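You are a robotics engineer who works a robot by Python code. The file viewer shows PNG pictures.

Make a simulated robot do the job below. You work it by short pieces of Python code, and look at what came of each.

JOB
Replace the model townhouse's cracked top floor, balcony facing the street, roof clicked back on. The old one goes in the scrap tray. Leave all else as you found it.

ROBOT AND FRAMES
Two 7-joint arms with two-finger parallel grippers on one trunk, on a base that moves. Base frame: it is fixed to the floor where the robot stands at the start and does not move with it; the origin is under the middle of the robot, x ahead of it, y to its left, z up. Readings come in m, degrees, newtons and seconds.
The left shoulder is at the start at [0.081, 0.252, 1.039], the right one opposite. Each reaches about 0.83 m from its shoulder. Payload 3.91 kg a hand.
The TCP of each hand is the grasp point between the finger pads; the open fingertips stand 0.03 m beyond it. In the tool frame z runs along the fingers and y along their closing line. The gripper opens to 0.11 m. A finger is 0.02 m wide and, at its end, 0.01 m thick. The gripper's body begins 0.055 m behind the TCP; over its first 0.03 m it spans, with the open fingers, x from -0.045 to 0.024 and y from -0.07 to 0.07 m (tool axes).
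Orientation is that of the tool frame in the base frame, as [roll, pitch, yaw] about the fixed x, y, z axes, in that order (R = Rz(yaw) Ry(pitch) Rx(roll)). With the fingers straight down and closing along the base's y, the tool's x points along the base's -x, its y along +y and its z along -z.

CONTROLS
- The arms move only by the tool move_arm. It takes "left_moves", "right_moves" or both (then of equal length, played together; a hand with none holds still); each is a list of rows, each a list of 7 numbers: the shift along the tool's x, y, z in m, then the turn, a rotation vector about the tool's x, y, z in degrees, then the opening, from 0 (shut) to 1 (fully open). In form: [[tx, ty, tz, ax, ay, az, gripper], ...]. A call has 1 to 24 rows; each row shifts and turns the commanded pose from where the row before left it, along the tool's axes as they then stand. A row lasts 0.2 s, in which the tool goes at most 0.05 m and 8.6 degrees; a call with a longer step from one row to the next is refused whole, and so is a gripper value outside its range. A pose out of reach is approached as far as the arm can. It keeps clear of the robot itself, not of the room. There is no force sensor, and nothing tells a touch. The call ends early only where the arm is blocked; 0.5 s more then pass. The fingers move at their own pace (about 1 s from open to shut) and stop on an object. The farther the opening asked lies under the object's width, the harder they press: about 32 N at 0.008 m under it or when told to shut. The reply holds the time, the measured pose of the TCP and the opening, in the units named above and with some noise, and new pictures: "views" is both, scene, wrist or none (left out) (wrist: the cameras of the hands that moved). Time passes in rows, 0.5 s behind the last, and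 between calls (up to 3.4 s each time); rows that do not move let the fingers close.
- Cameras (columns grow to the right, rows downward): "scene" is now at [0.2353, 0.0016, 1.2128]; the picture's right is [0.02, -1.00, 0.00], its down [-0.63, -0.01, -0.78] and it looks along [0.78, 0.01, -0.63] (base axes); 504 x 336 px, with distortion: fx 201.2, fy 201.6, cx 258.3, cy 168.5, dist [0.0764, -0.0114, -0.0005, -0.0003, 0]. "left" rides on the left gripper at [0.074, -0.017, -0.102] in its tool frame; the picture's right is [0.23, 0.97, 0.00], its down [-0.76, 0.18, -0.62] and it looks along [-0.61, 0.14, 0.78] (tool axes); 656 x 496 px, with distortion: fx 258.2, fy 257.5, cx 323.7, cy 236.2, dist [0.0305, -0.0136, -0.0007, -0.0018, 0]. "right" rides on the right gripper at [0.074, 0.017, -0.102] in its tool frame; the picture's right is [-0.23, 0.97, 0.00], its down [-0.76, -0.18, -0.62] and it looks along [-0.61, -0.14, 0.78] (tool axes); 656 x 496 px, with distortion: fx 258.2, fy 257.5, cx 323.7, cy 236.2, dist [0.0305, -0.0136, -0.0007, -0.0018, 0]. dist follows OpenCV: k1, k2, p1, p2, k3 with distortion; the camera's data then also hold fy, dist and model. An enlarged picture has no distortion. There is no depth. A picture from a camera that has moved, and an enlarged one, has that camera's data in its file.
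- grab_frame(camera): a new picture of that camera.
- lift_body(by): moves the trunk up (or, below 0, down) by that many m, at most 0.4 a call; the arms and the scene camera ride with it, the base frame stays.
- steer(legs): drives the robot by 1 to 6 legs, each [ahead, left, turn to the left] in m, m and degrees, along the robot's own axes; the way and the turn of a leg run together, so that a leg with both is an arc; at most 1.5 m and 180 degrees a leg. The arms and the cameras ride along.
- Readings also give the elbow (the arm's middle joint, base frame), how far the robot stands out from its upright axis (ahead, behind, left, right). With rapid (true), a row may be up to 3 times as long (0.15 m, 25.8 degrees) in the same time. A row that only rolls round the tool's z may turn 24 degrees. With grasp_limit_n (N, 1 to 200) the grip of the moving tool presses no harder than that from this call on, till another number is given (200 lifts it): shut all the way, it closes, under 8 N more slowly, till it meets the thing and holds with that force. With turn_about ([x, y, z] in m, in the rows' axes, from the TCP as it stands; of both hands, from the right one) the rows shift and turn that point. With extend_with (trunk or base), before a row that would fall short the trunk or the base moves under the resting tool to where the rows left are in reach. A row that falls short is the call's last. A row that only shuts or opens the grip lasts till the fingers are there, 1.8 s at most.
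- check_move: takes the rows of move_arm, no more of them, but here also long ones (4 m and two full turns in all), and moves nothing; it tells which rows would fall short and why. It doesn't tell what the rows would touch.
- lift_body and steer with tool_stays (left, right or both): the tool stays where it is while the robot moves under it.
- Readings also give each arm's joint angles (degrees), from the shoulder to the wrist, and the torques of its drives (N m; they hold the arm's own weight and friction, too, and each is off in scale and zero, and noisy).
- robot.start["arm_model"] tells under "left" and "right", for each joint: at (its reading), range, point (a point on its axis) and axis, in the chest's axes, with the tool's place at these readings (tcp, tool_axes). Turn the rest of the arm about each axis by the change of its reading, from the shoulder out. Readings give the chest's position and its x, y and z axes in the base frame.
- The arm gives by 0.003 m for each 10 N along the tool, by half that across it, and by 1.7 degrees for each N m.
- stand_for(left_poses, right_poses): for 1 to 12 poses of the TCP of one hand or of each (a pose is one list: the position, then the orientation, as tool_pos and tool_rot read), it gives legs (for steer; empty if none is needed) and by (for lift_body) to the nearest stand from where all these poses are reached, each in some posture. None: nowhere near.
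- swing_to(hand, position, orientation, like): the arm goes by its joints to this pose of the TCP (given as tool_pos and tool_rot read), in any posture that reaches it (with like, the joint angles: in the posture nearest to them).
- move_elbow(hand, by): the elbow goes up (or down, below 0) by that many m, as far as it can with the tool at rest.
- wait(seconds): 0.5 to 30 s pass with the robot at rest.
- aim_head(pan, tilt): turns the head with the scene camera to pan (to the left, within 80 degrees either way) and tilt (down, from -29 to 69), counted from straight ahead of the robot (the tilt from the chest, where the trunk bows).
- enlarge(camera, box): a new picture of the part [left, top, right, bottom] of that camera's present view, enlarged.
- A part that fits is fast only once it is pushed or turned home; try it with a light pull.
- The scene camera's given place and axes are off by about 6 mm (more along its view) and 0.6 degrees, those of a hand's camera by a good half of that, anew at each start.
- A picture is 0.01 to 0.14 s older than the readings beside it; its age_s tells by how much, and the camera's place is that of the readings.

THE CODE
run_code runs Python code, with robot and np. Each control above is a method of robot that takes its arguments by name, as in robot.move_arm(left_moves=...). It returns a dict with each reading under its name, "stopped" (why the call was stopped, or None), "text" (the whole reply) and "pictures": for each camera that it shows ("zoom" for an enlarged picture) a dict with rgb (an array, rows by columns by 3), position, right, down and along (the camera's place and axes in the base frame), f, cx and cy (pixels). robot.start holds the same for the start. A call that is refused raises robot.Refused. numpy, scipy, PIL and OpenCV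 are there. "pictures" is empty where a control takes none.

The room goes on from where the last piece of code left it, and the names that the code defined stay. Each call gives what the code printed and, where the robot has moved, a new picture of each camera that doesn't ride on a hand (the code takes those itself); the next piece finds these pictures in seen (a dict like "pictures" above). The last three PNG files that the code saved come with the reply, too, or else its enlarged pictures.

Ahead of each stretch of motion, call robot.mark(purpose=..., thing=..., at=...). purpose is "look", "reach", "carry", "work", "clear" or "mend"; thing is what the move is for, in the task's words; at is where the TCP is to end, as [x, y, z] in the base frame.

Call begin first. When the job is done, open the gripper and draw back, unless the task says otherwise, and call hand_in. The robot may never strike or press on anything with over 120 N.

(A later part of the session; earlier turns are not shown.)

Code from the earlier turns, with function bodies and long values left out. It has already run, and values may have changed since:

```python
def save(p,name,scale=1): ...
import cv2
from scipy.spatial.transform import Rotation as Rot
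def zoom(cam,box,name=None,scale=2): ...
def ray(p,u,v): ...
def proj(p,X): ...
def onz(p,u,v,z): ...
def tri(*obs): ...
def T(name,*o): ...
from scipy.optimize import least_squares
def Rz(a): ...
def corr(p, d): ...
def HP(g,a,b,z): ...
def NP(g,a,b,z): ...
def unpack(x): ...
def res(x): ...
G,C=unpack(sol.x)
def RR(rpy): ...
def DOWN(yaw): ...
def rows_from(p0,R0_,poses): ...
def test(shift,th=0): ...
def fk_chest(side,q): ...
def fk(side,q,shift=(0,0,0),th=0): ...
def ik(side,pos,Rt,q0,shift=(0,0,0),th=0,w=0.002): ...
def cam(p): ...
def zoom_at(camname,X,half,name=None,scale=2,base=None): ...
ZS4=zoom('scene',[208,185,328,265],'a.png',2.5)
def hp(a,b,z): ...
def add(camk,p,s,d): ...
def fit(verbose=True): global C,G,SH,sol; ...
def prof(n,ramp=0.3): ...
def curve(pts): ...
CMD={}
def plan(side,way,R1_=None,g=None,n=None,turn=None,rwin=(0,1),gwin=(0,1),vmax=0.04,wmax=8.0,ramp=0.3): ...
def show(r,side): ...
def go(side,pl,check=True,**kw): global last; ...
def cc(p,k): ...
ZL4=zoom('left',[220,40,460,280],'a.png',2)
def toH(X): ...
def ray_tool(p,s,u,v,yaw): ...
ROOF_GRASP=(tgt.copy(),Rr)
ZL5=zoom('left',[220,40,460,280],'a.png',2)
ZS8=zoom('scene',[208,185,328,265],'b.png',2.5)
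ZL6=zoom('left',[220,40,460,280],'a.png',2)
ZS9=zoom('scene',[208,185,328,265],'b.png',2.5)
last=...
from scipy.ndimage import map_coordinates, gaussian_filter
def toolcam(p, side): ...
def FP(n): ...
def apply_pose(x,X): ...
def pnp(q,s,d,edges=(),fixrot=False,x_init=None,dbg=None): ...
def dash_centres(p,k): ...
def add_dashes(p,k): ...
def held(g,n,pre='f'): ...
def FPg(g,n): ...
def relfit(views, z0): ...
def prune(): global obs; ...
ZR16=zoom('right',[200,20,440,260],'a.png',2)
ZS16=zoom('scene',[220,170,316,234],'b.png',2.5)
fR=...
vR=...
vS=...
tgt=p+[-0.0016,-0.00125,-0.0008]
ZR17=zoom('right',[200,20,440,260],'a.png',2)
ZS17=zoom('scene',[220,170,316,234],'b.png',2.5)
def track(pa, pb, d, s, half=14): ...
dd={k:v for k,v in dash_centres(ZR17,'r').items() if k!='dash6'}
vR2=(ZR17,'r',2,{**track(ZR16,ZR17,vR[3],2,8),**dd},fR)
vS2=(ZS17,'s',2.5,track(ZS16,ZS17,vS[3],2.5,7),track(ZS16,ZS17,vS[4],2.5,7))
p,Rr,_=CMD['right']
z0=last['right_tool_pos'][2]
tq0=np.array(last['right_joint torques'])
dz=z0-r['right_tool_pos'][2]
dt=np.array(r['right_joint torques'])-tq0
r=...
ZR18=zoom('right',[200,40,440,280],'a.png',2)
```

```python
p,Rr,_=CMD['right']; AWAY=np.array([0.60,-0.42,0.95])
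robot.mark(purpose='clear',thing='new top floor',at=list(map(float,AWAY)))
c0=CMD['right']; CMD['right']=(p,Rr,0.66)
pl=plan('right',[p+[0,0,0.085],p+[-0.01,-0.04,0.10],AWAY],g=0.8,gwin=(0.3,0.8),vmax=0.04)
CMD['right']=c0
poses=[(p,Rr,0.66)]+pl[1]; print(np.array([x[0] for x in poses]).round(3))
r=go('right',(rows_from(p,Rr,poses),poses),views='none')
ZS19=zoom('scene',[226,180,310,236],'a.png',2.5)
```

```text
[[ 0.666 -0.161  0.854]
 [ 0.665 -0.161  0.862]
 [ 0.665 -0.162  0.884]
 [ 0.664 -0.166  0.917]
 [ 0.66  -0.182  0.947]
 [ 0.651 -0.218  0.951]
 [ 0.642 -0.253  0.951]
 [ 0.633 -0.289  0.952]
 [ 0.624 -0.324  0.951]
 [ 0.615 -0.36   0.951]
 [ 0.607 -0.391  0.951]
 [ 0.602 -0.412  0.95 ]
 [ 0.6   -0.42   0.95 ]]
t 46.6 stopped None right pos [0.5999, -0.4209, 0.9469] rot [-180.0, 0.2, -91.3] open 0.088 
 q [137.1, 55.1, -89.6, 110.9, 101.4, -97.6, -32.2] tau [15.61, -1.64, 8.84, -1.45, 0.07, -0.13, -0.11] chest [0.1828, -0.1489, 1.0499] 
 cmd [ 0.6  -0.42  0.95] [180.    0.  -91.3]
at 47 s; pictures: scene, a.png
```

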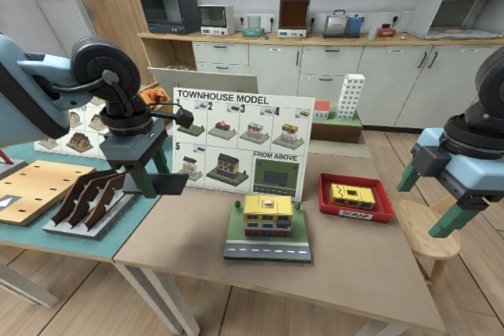

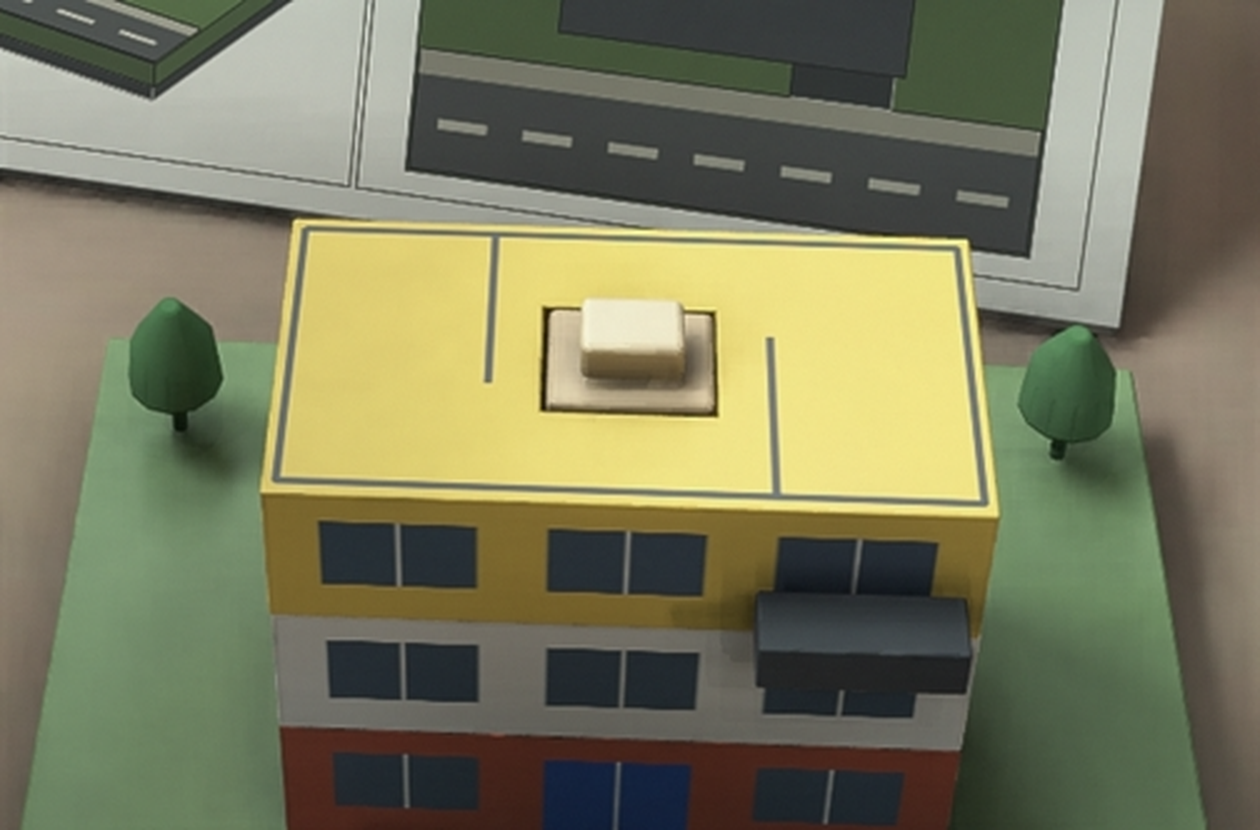

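```python
g0=ROOF_GRASP[0]; tgt=g0+[0,0,0.0145]
robot.mark(purpose='carry',thing='roof',at=list(map(float,g0)))
pl=plan('left',[[g0[0],g0[1],0.945],[g0[0],g0[1],0.915],tgt],ROOF_GRASP[1],vmax=0.03,ramp=0.4)
print(np.array([x[0] for x in pl[1]]).round(3))
r=go('left',pl,views='wrist')
ZL7=zoom('left',[220,40,460,280],'a.png',2); print(cam(ZL7),cam(ZL6))
ZS20=zoom('scene',[208,185,328,265],'b.png',2.5)
```

```text
[[ 0.66   0.066  0.94 ]
 [ 0.66   0.053  0.94 ]
 [ 0.661  0.033  0.941]
 [ 0.661  0.007  0.941]
 [ 0.662 -0.021  0.941]
 [ 0.663 -0.051  0.941]
 [ 0.663 -0.08   0.941]
 [ 0.664 -0.109  0.94 ]
 [ 0.665 -0.138  0.938]
 [ 0.665 -0.161  0.93 ]
 [ 0.665 -0.161  0.91 ]
 [ 0.665 -0.161  0.898]
 [ 0.665 -0.161  0.893]]
t 49.4 stopped None left pos [0.6659, -0.1608, 0.8923] rot [179.9, 0.2, -91.0] open 0.0551 
 q [130.0, 7.9, -91.1, 77.7, -83.8, 91.3, -21.0] tau [19.55, 0.85, 8.49, -0.01, 0.08, -0.09, 0.26] chest [0.1838, -0.1495, 1.0486] 
 cmd [ 0.6652 -0.1612  0.8933] [180.     0.   -91.08]
{'position': array([ 0.6834, -0.2358,  0.9937]), 'right': array([-0.9778, -0.2096, -0.0005]), 'down': array([-0.1639,  0.7632,  0.6251]), 'along': array([-0.1306,  0.6113, -0.7806])} {'position': array([ 0.6816, -0.2349,  0.9973]), 'right': array([-0.9779, -0.2088,  0.0018]), 'down': array([-0.162 ,  0.7641,  0.6245]), 'along': array([-0.1317,  0.6104, -0.781 ])}
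at 49 s; pictures: scene, a.png, b.png
```

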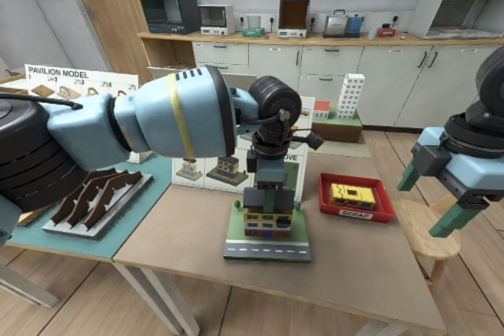

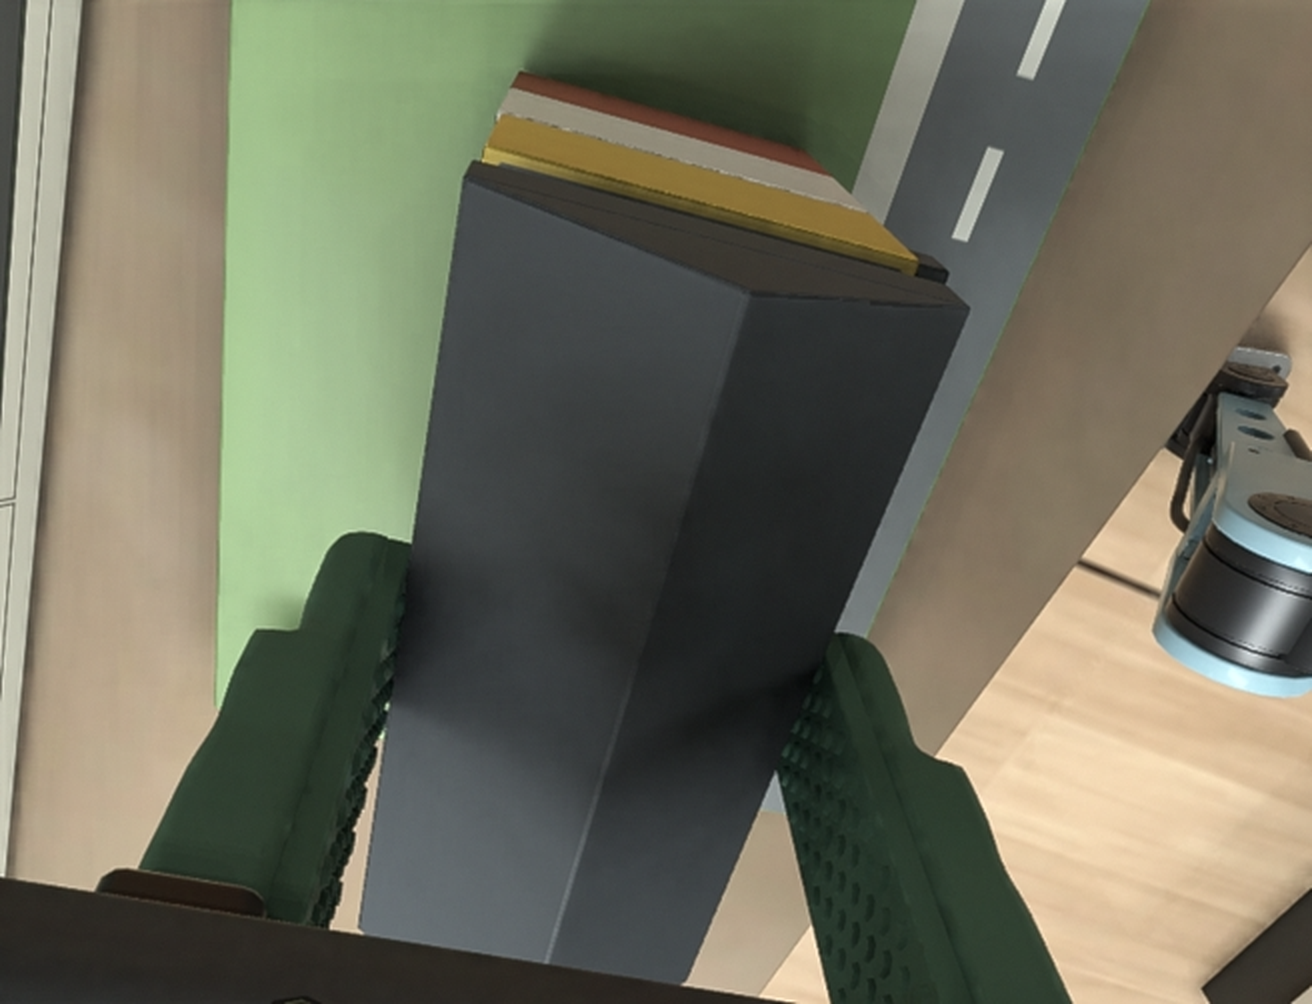

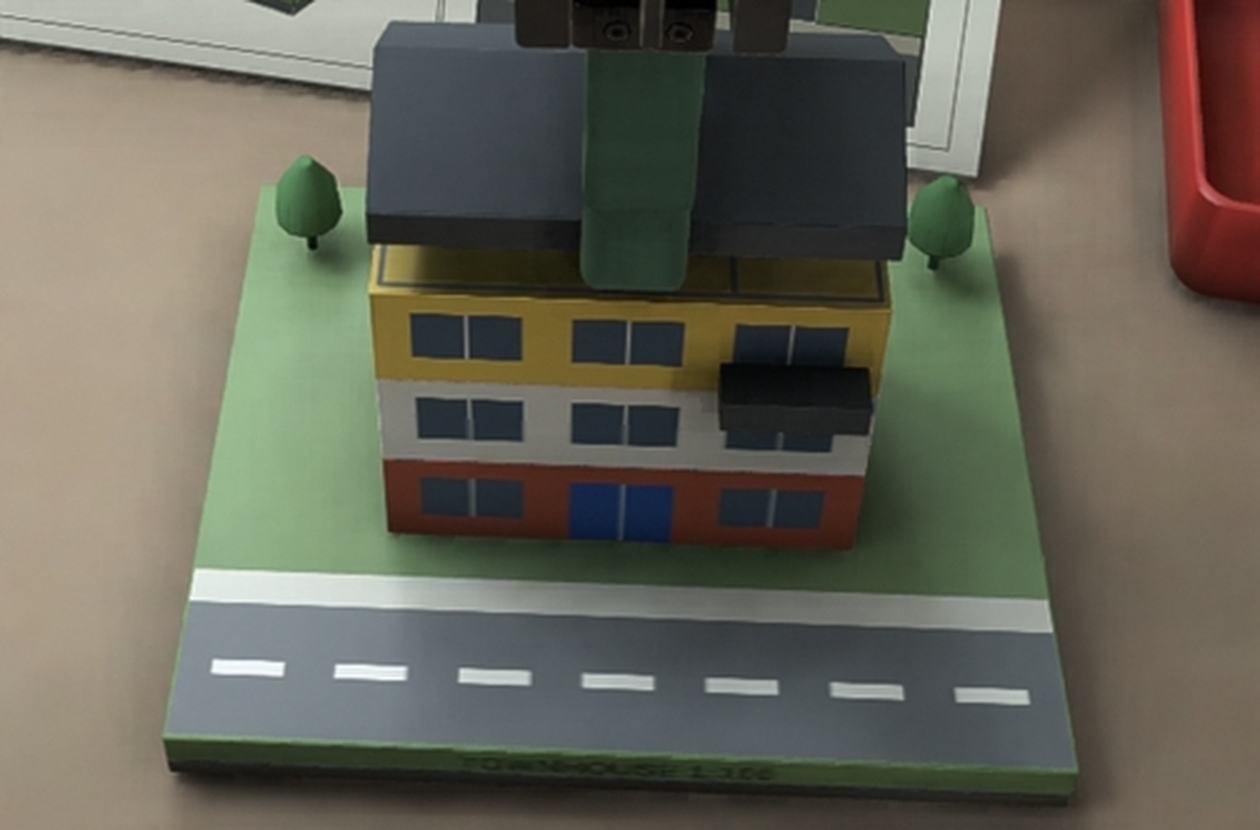

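```python
_FPg=FPg
def FPg(g,n):
    if n=='rL': return np.array([0,g['L']/2,g['hr']])
    if n=='rR': return np.array([0,-g['L']/2,g['hr']])
    if n[0] in 'ye':
        a={'F':-1,'R':1}[n[-2]]; b={'L':1,'R':-1}[n[-1]]
        return np.array([a*g['W']/2,b*g['L']/2,0 if n[0]=='y' else g['he']])
    return _FPg(g,n)
fL={'yRR':(471,161),'eRR':(463,176),'yFR':(945,284),'eFR':(969,308),'rR':(751,293),'eRL':(359,928)}
hL5={'baseRR':(512,77),'baseFR':(812,160),'rwRR':(502,96),'rwFR':(841,188),'plateFLtop':(790,843)}
hL7={'baseRR':(520,71),'baseFR':(803,151),'rwRR':(512,87),'rwFR':(827,175)}
hL6={'baseRR':(521,76),'baseFR':(801,154),'rwRR':(513,92),'rwFR':(825,177)}
hS={'baseFL':(388,533),'baseFR':(853,549),'rwFL':(383,460),'rwFR':(865,476),'plateFLtop':(164,736),'plateFR':(1077,770),'plateRL':(262,186),'plateRR':(986,208)}
fS8={'yFL':(372,289),'yFR':(894,307),'eFL':(370,260),'eFR':(898,277),'rL':(378,95),'rR':(896,112),'eRL':(393,67)}
fS20={'yFL':(369,241),'yFR':(901,260),'eFL':(367,212),'eFR':(906,229),'rL':(374,46),'rR':(903,62),'eRL':(389,20)}
fS9={'yFL':(372,236),'yFR':(906,255),'eFL':(370,207),'eFR':(910,223),'rL':(378,41),'rR':(908,57),'eRL':(393,16)}
for nm,pl_,ps_,hl_,fs_,z in (('seated',ZL5,ZS8,hL5,fS8,0),('lifted',ZL6,ZS9,hL6,fS9,.015),('now',ZL7,ZS20,hL7,fS20,.014)):
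    print(nm)
    dl={k:v for k,v in dash_centres(pl_,'l').items() if k=='dash2' or k=='dash1'}
    relfit([(pl_,'l',2,{**hl_,**dl},fL),(ps_,'s',2.5,{**hS,**dash_centres(ps_,'s')},fs_)],z)
```

```text
seated
top [-0.42  0.04  0.84] ± [0.16 0.11 0.26] bottom [ -0.11  -0.06 -29.11] rot [-0.19 -0.6  -0.08] ± [0.14 0.23 0.09] rms 2.26
lifted
top [ 0.6  -0.67 16.37] ± [0.18 0.12 0.29] bottom [  0.9   -0.82 -13.59] rot [-0.29 -0.57 -0.1 ] ± [0.14 0.23 0.1 ] rms 6.03
now
top [ 0.46 -0.02 14.73] ± [0.19 0.12 0.31] bottom [  0.74  -0.11 -15.23] rot [-0.16 -0.54 -0.07] ± [0.14 0.23 0.09] rms 6.07
at 49 s; pictures: none, as the robot has not moved
```

```python
for nm,pl_,ps_,hl_,fs_,z in (('seated',ZL5,ZS8,{**hL5,'d':0},fS8,0),('lifted',ZL6,ZS9,hL6,fS9,.015),('now',ZL7,ZS20,hL7,fS20,.014)):
    hl_={k:v for k,v in hl_.items() if k!='d'}
    print(nm,{k:np.round((np.array(v)+.5)*2) for k,v in dash_centres(pl_,'l').items()})
    relfit([(pl_,'l',2,hl_,fL),(ps_,'s',2.5,hS,fs_)],z)
print('unheld at start'); relfit([(ZL4,'l',2,{'baseRR':(519,78),'rwRR':(509,97),'baseFR':(821,161),'rwFR':(850,189),'plateFLtop':(797,847)},{'yRR':(478,160),'eRR':(471,177),'yFR':(953,285),'eFR':(977,309),'rR':(760,295)}),(ZS4,'s',2.5,{k:(u,v+1) for k,(u,v) in hS.items()},{'yFL':(372,291),'yFR':(893,310),'eFL':(370,263),'eFR':(898,280),'rL':(378,97),'rR':(895,113),'eRL':(393,69)})],0)
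```

```text
seated {'dash1': array([996., 206.]), 'dash2': array([955., 353.]), 'dash3': array([897., 491.]), 'dash4': array([854., 594.]), 'dash6': array([766., 800.])}
top [-0.55  0.02  1.09] ± [0.16 0.11 0.27] bottom [ -0.25  -0.08 -28.87] rot [-0.18 -0.59 -0.06] ± [0.14 0.23 0.09] rms 0.73
lifted {'dash1': array([975., 197.]), 'dash2': array([945., 283.])}
top [ 0.4  -0.69 16.71] ± [0.19 0.13 0.31] bottom [  0.68  -0.84 -13.25] rot [-0.28 -0.55 -0.07] ± [0.14 0.23 0.1 ] rms 0.93
now {'dash2': array([961., 290.])}
top [ 0.32 -0.05 14.93] ± [0.19 0.13 0.31] bottom [  0.59  -0.13 -15.03] rot [-0.15 -0.52 -0.03] ± [0.14 0.23 0.09] rms 0.94
unheld at start
top [0.05 0.03 0.17] ± [0.17 0.12 0.29] bottom [  0.36  -0.05 -29.79] rot [-0.14 -0.6  -0.08] ± [0.18 0.23 0.12] rms 0.64
at 49 s; pictures: none, as the robot has not moved
```

```python
g0=ROOF_GRASP[0]; tgt=g0+[-0.0003,0,-0.0012]
robot.mark(purpose='work',thing='roof',at=list(map(float,g0)))
r=go('left',plan('left',[tgt],n=6),views='wrist')
ZL8=zoom('left',[220,40,460,280],'a.png',2); print(cam(ZL8),cam(ZL5))
ZS21=zoom('scene',[208,185,328,265],'b.png',2.5)
```

```text
t 50.9 stopped None left pos [0.6659, -0.1601, 0.88] rot [179.9, 0.2, -91.0] open 0.0551 
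 q [130.1, 7.9, -93.0, 77.9, -83.4, 89.4, -21.0] tau [18.76, 0.92, 7.25, -0.12, 0.07, -0.04, 0.27] chest [0.1835, -0.1494, 1.0456] 
 cmd [ 0.6649 -0.1612  0.8776] [180.     0.   -91.08]
{'position': array([ 0.6827, -0.2362,  0.9833]), 'right': array([-0.9778, -0.2094,  0.0002]), 'down': array([-0.1634,  0.764 ,  0.6243]), 'along': array([-0.1309,  0.6104, -0.7812])} {'position': array([ 0.6809, -0.2345,  0.9804]), 'right': array([-0.978 , -0.2089, -0.0004]), 'down': array([-0.1633,  0.7638,  0.6244]), 'along': array([-0.1301,  0.6107, -0.7811])}
at 51 s; pictures: scene, a.png, b.png
```

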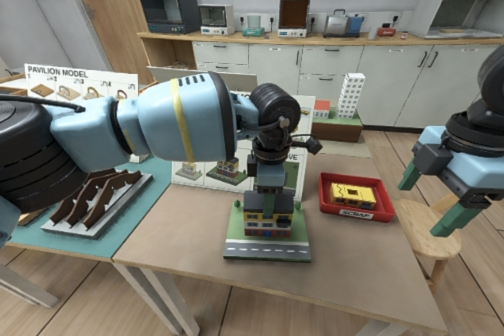

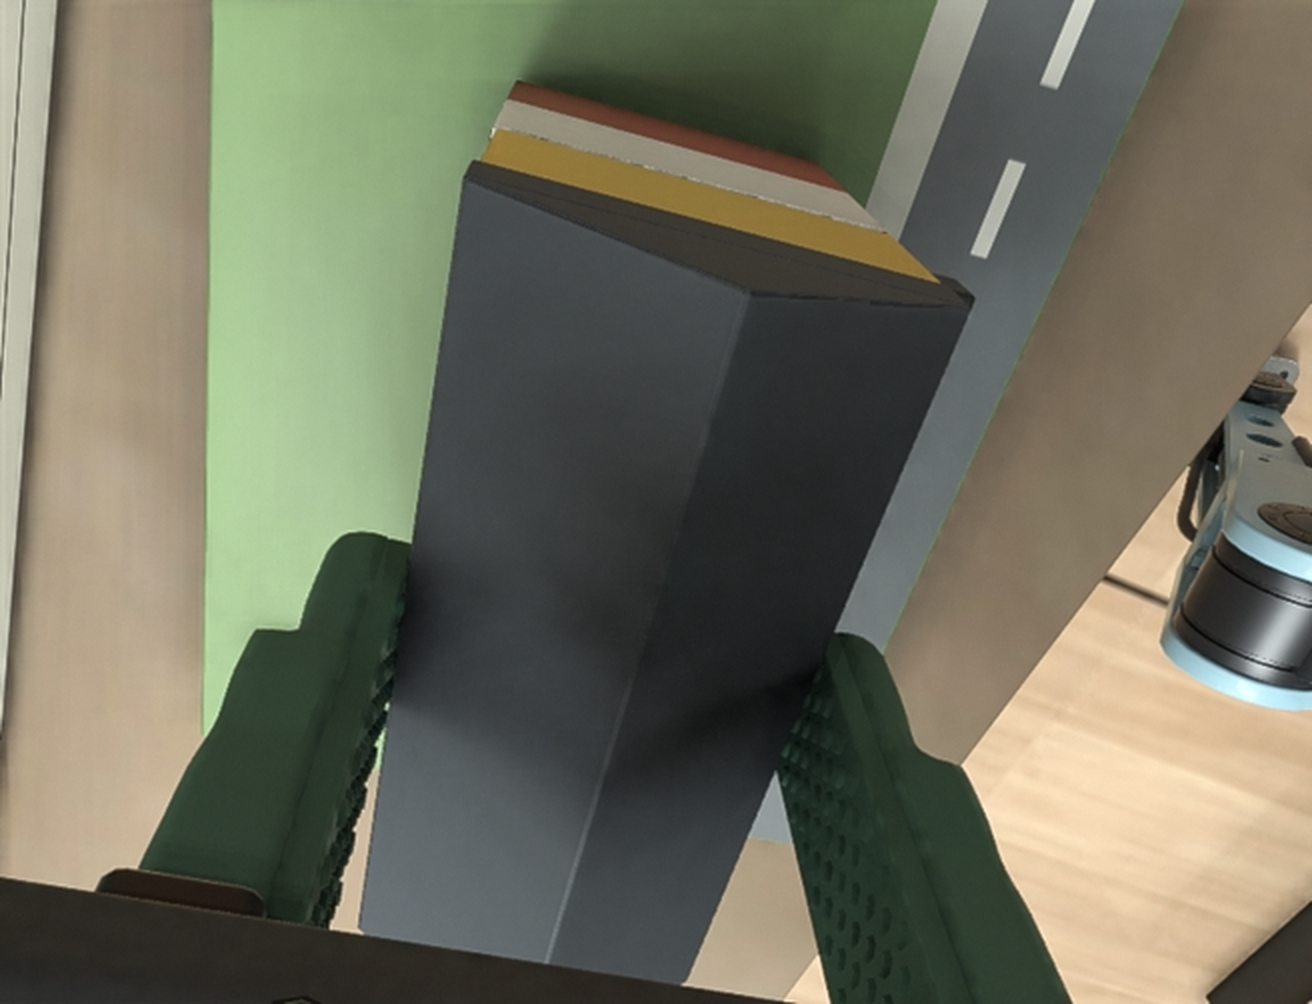

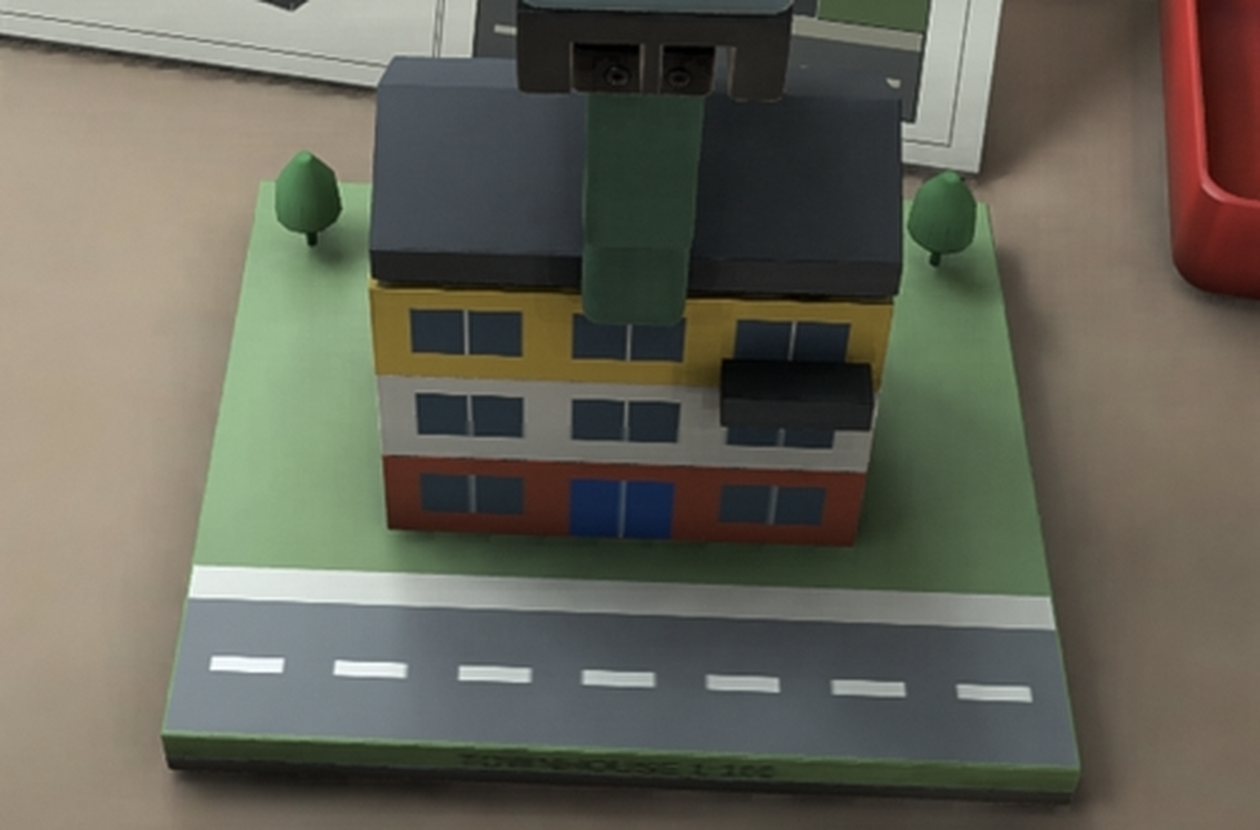

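```python
p=CMD['left'][0]; tgt=p+[0,0,-0.006]
robot.mark(purpose='work',thing='roof',at=list(map(float,ROOF_GRASP[0])))
r=go('left',plan('left',[tgt],n=4),views='wrist')
ZL9=zoom('left',[220,40,460,280],'a.png',2); print(cam(ZL9))
ZS22=zoom('scene',[208,185,328,265],'b.png',2.5)
```

```text
t 51.8 stopped None left pos [0.6663, -0.1601, 0.8793] rot [-180.0, 0.2, -91.0] open 0.0551 
 q [130.0, 8.0, -93.0, 78.1, -83.6, 89.3, -20.9] tau [13.19, -0.58, 4.0, 1.82, 0.65, 0.14, 0.34] chest [0.183, -0.1494, 1.0457] 
 cmd [ 0.6649 -0.1612  0.8716] [180.     0.   -91.08]
{'position': array([ 0.6817, -0.2345,  0.9808]), 'right': array([-0.978 , -0.209 , -0.0004]), 'down': array([-0.1634,  0.7636,  0.6246]), 'along': array([-0.1302,  0.6109, -0.7809])}
at 52 s; pictures: scene, a.png, b.png
```

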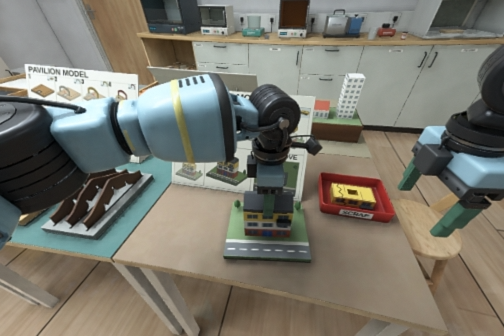

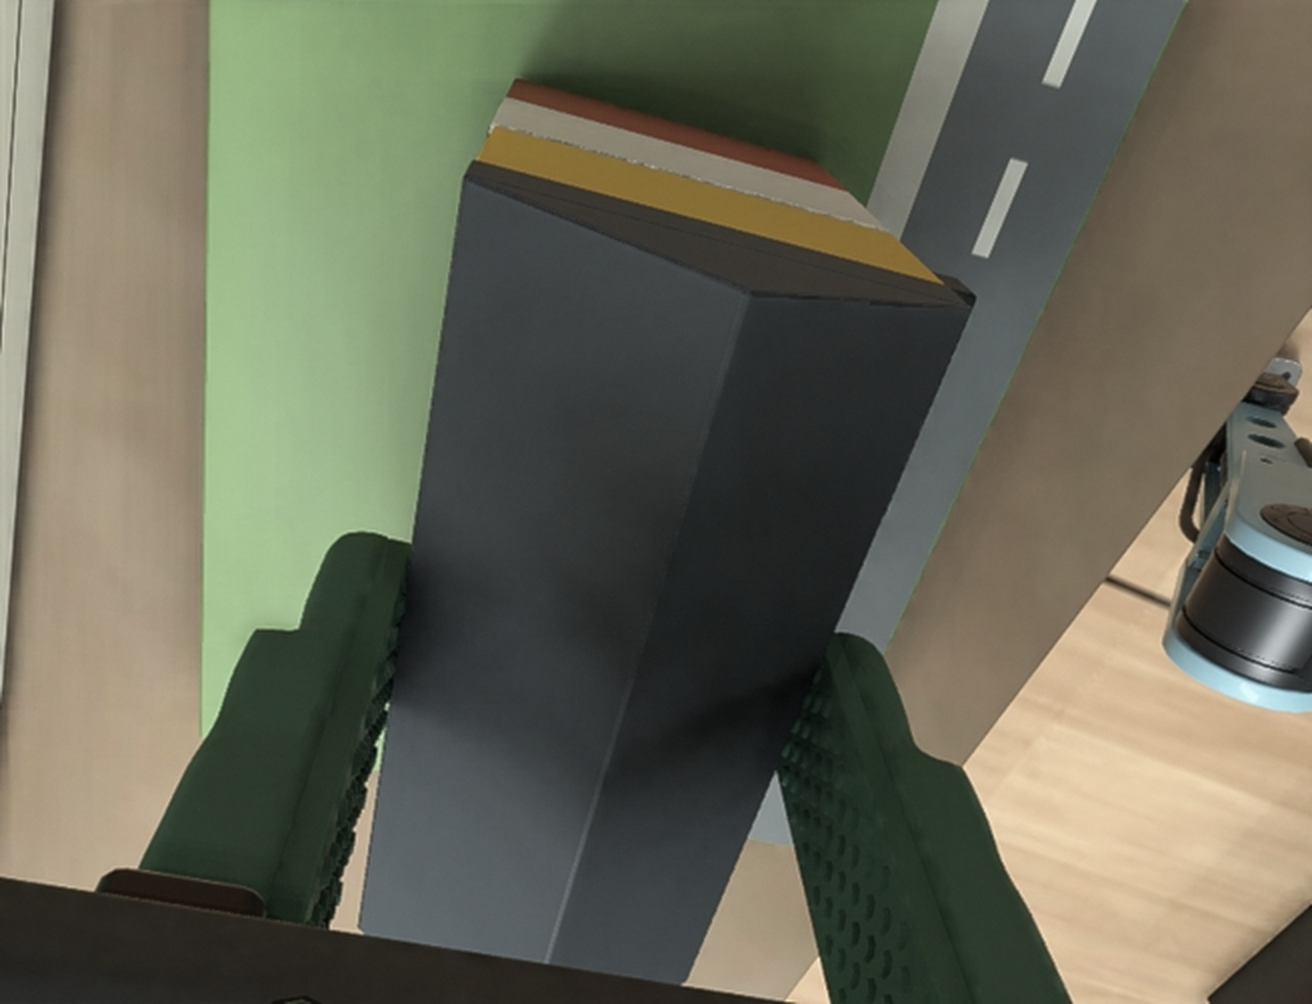

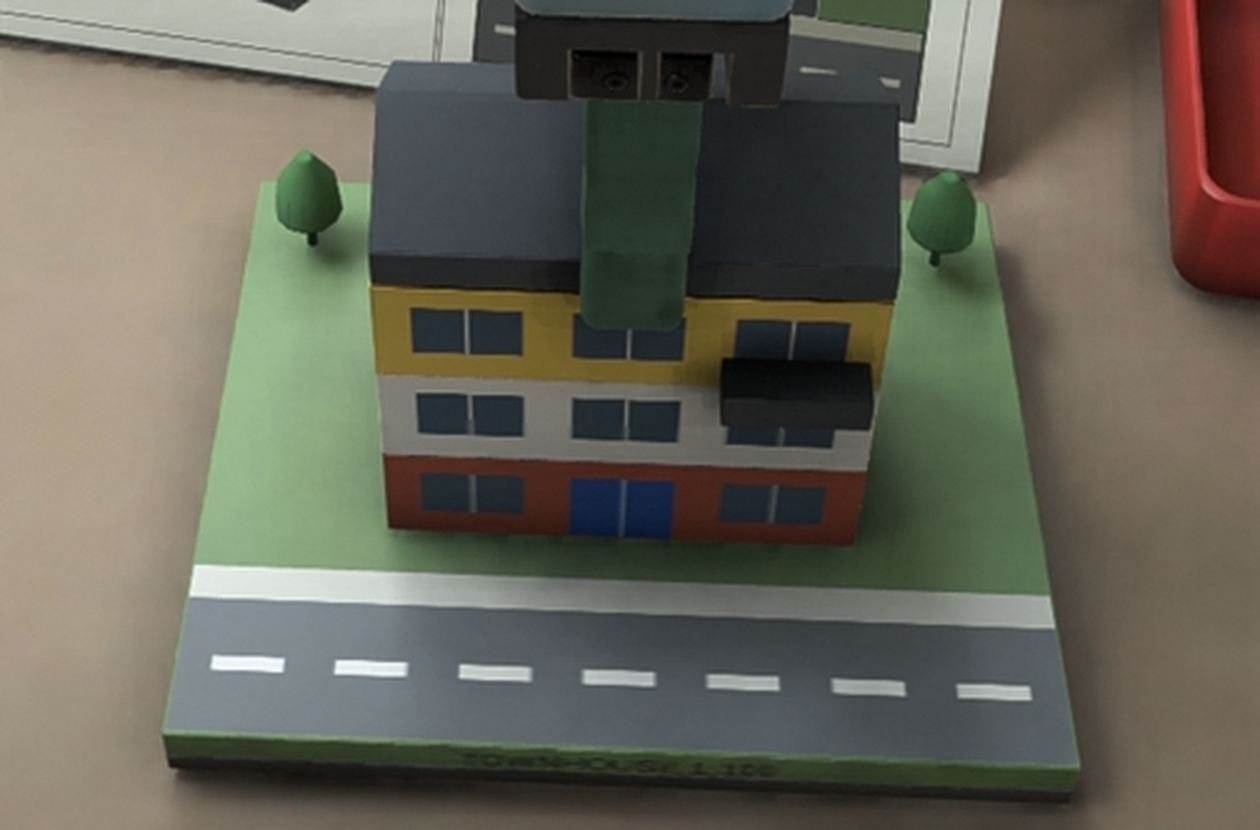

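```python
def seam(p,lab):
    # heights (mm over the plate) of the colour changes on the house's front face, as the scene camera sees them
    q=corr(p,C['s']); im=gaussian_filter(p['rgb'].astype(float),(0.7,0.7,0)); out=[]
    for ys in (np.linspace(0.049,0.052,6),np.linspace(-0.0175,-0.015,6)):
        zs=np.arange(-0.01,0.135,0.00005); prof_=0
        for y in ys:
            uv=proj(q,np.array([HP(G,-G['W']/2,y,z) for z in zs]))
            prof_=prof_+np.stack([map_coordinates(im[...,c],[uv[:,1],uv[:,0]],order=1) for c in range(3)],1)/len(ys)
        gm=np.linalg.norm(prof_[20:]-prof_[:-20],axis=1); zc=zs[10:-10]; row=[]
        for z0 in (0,.03,.06,.09,.1005):
            m=np.abs(zc-z0)<0.004; g_=gm[m]; w=np.clip(g_-0.6*g_.max(),0,None); row.append((zc[m]*w).sum()/w.sum()*1000)
        row=np.array(row); out.append((row-row[1]+30).round(2))
    print(lab,*out)
for p_,lab in ((ZS4,'start  '),(ZS8,'gripped'),(ZS21,'lowered'),(ZS22,'pressed')): seam(p_,lab)
relfit([(ZL9,'l',2,{'baseRR':(515,78),'rwRR':(505,97),'baseFR':(815,160),'rwFR':(843,189),'plateFLtop':(792,844)},fL),(ZS22,'s',2.5,{'baseFL':(388,528),'baseFR':(854,545),'rwFL':(383,456),'rwFR':(867,471),'plateFLtop':(163,733),'plateFR':(1080,767),'plateRL':(261,182),'plateRR':(988,203)},{'yFL':(372,283),'yFR':(895,302),'eFL':(370,254),'eFR':(900,271),'rL':(377,89),'rR':(898,105),'eRL':(392,61)})],0)
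save(robot.grab_frame(camera='right')['pictures']['right'],'a.png',1.2)
Z=zoom('scene',[228,196,312,226],'b.png',2.5)
```

```text
start   [  0.17  30.    60.66  90.23 100.56] [ -0.32  30.    60.41  90.3  100.42]
gripped [ 0.06 30.   60.15 90.13 99.76] [  0.23  30.    59.26  90.3  101.08]
lowered [ -0.11  30.    59.54  89.1  101.42] [  0.07  30.    58.94  89.41 101.83]
pressed [  0.13  30.    59.7   89.97 100.34] [ -0.06  30.    58.55  88.98 101.2 ]
top [-0.15  0.06  0.77] ± [0.17 0.11 0.27] bottom [  0.18  -0.03 -29.19] rot [-0.16 -0.63 -0.04] ± [0.14 0.23 0.09] rms 0.75
at 52 s; pictures: a.png, b.png
```

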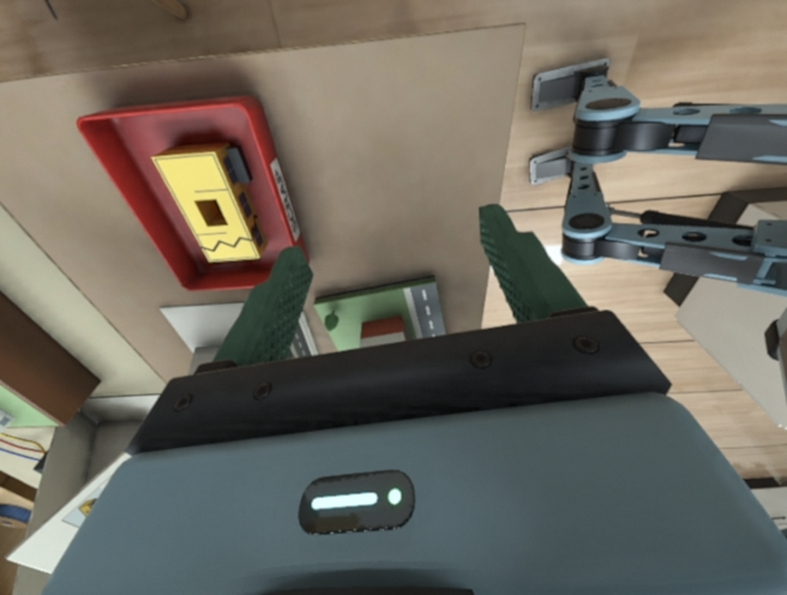

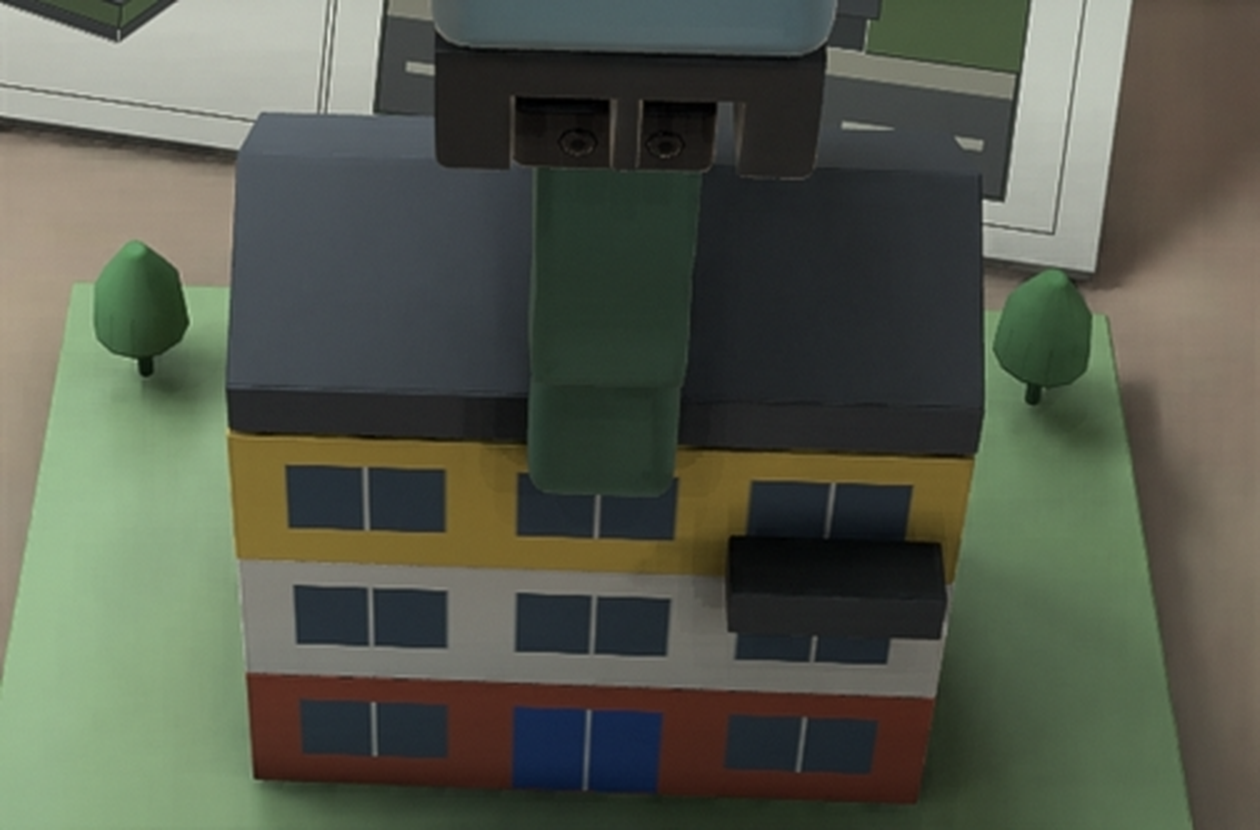

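```python
def ecc(pa,pb,polys,pts):
    A=cv2.cvtColor(pa['rgb'],cv2.COLOR_RGB2GRAY).astype(np.float32);B=cv2.cvtColor(pb['rgb'],cv2.COLOR_RGB2GRAY).astype(np.float32)
    def gm(I):
        I=cv2.GaussianBlur(I,(0,0),1.5); return np.hypot(cv2.Sobel(I,cv2.CV_32F,1,0),cv2.Sobel(I,cv2.CV_32F,0,1))
    A,B=gm(A),gm(B); m=np.zeros(A.shape,np.uint8)
    for pl in polys: cv2.fillPoly(m,[np.array(pl,np.int32)//2],1)
    yy,xx=np.nonzero(m&(A>np.percentile(A[m>0],70))); a=A[yy,xx]; a=a/np.linalg.norm(a)
    q=toolcam(pa,'left'); K=np.stack([(xx-q['cx'])/q['f'],(yy-q['cy'])/q['f'],np.ones(len(xx))],1)@np.stack([q['right'],q['down'],q['along']])
    X=q['position']+K*((pts-q['position'][2])/K[:,2])[:,None]
    def f(x):
        uv=proj(q,X+x[:3]*1e-3+np.cross([0,0,x[3]*1e-3],X)); b=map_coordinates(B,[uv[:,1],uv[:,0]],order=1); return b/np.linalg.norm(b)-a
    best=min((least_squares(f,[0,y0,z0,0],diff_step=None,x_scale=1) for y0 in (-1.5,0) for z0 in (0,2)),key=lambda s:s.cost)
    return best.x.round(2)
PL=[[(190,10),(235,10),(230,500),(185,500)],[(900,10),(1220,10),(1020,420),(990,420),(1000,290),(900,200)]]
RF=[[(455,150),(520,150),(440,520),(410,520)],[(480,185),(760,280),(960,295),(985,320),(880,560),(850,560),(940,320),(750,315),(480,205)]]
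def heights(p,lab):
    a=ecc(ZL4,p,PL,0.122); b=ecc(ZL4,p,RF,0.0205); print(lab,'plate',a,'roof',b,'-> roof over first seat mm',round(a[2]-b[2],2))
for p_,lab in ((ZL5,'gripped'),(ZL8,'lowered'),(ZL9,'pressed')): heights(p_,lab)
p=CMD['left'][0]; tgt=p+[0,0,-0.006]
r=go('left',plan('left',[tgt],n=3),views='wrist')
ZL10=zoom('left',[220,40,460,280],'a.png',2); heights(ZL10,'pressed more')
Z=zoom('scene',[228,196,312,226],'b.png',2.5)
```

```text
gripped plate [-0.06 -1.21  0.93  0.53] roof [-0.15 -0.69  0.6  -0.35] -> roof over first seat mm 0.33
lowered plate [-0.5  -0.36  1.76  0.1 ] roof [-0.18 -0.69  0.57 -0.7 ] -> roof over first seat mm 1.19
pressed plate [-0.2  -0.52  0.62  0.11] roof [-0.17 -0.71  0.35  0.11] -> roof over first seat mm 0.27
t 52.7 stopped None left pos [0.6663, -0.1601, 0.8793] rot [-180.0, 0.2, -91.0] open 0.0551 
 q [129.9, 7.9, -93.0, 77.8, -83.7, 89.3, -21.1] tau [7.67, -1.2, 0.77, 1.64, -0.09, -0.85, 0.25] chest [0.182, -0.1494, 1.0467] 
 cmd [ 0.6649 -0.1612  0.8656] [180.     0.   -91.08]
pressed more plate [-0.22 -0.5   0.65  0.33] roof [-0.17 -0.71  0.33  0.21] -> roof over first seat mm 0.32
at 53 s; pictures: scene, a.png, b.png
```

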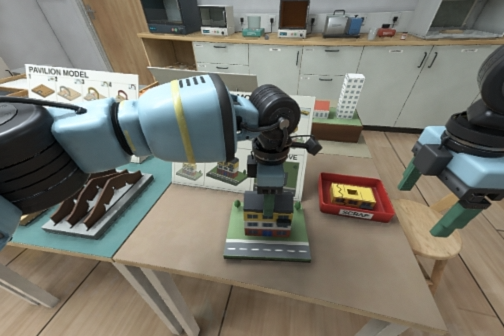

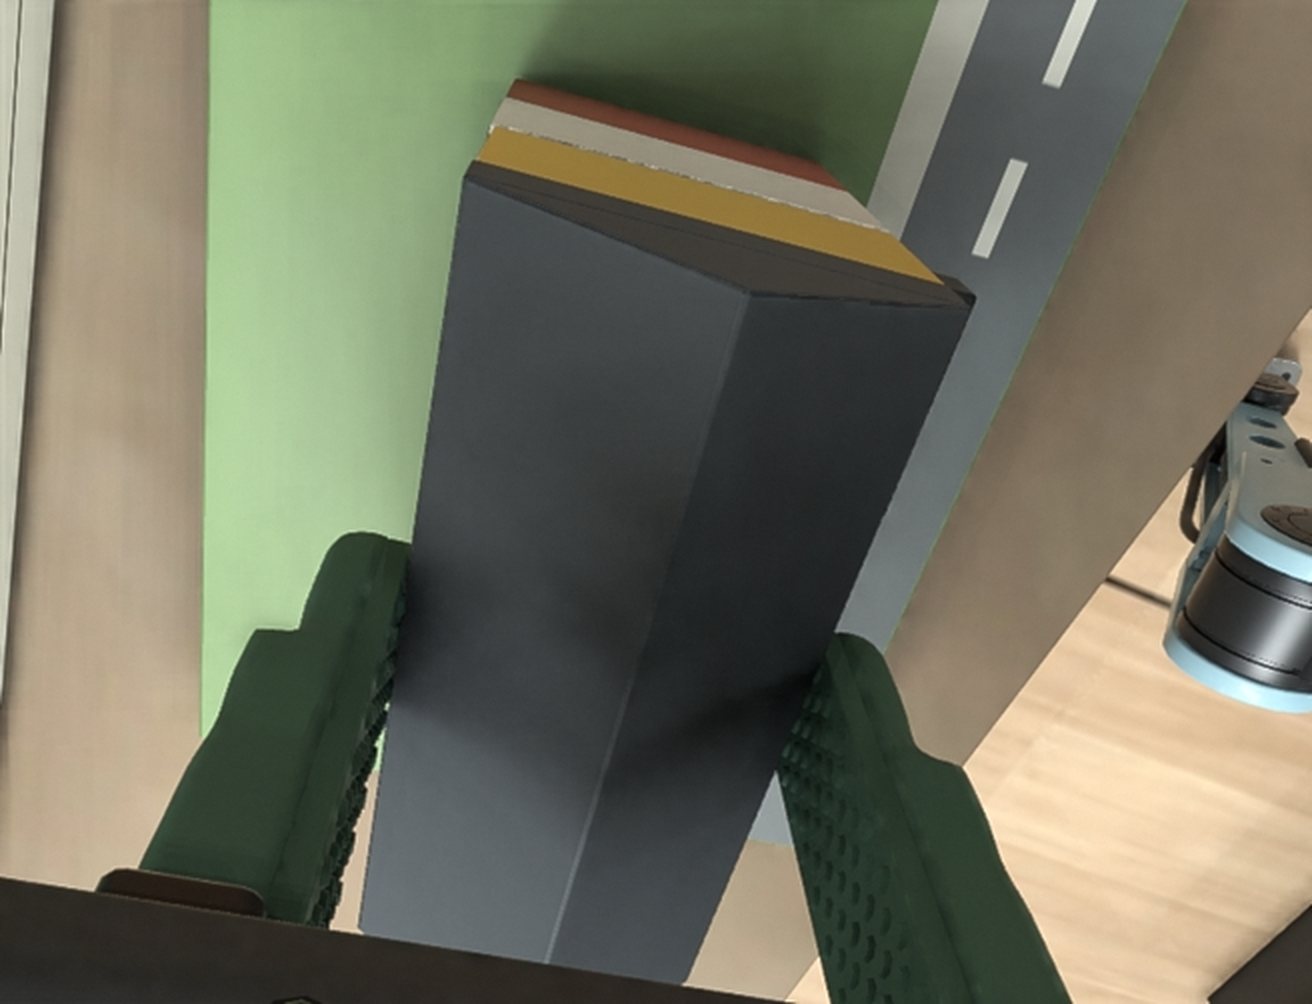

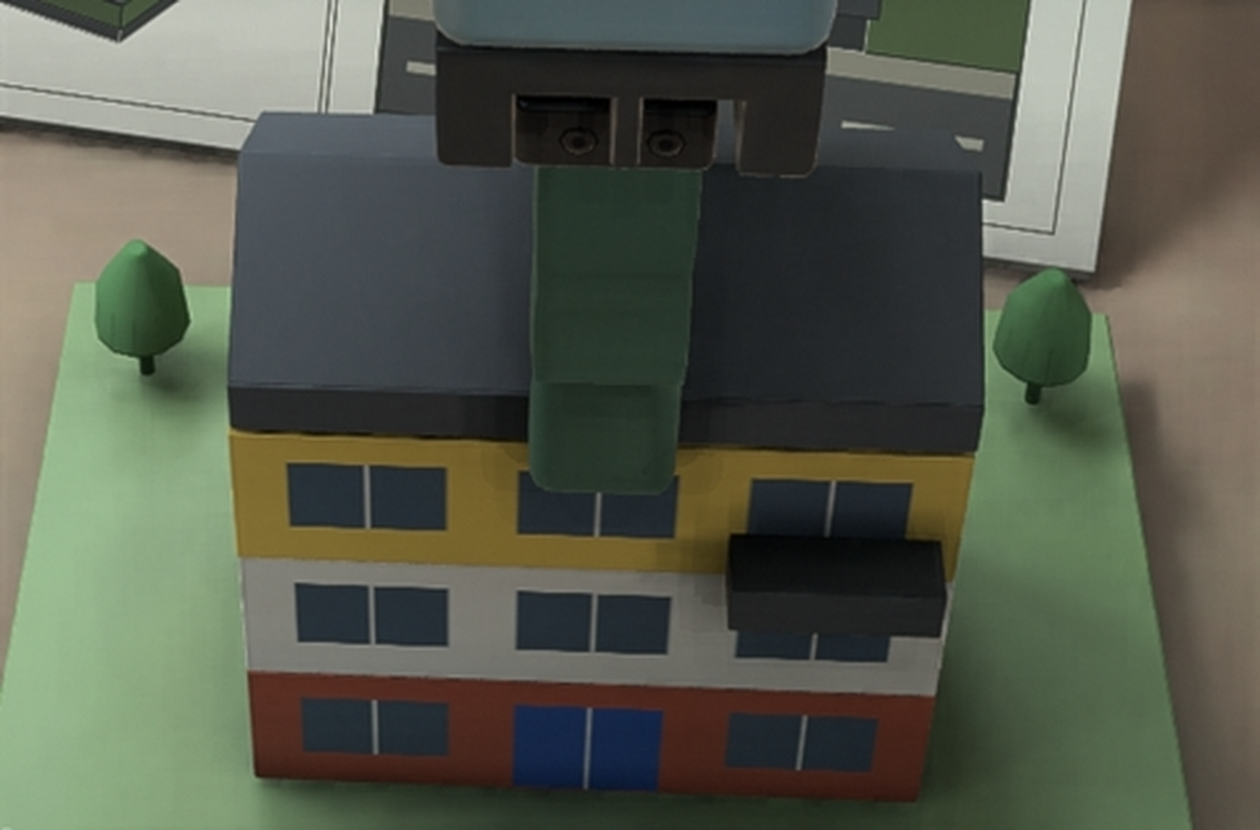

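```python
p=CMD['left'][0]; tgt=np.array([p[0]+0.0004,p[1],0.8808])
robot.mark(purpose='work',thing='roof',at=list(map(float,tgt)))
Rr=CMD['left'][1]
poses=[(np.array([tgt[0],tgt[1],z]),Rr,0.40) for z in (0.870,0.875,0.878,0.8797,0.8805,0.8808)]
r=go('left',(rows_from(p,Rr,poses),poses),views='wrist')
ZL11=zoom('left',[220,40,460,280],'a.png',2); heights(ZL11,'pull'); print(cam(ZL11))
Z=zoom('scene',[228,196,312,226],'b.png',2.5)
```

```text
t 54.0 stopped None left pos [0.6663, -0.1602, 0.8793] rot [-180.0, 0.2, -91.0] open 0.0551 
 q [130.0, 8.0, -92.9, 78.3, -83.7, 89.3, -20.7] tau [23.3, 0.91, 10.43, 0.84, 0.2, 0.22, 0.27] chest [0.1841, -0.149, 1.0468] 
 cmd [ 0.6653 -0.1612  0.8808] [180.     0.   -91.08]
pull plate [-0.24 -0.44  0.62  0.08] roof [-0.16 -0.69  0.29  0.01] -> roof over first seat mm 0.33
{'position': array([ 0.6817, -0.2345,  0.9807]), 'right': array([-0.978 , -0.2089, -0.0008]), 'down': array([-0.1636,  0.7637,  0.6244]), 'along': array([-0.1298,  0.6108, -0.7811])}
at 54 s; pictures: scene, a.png, b.png
```

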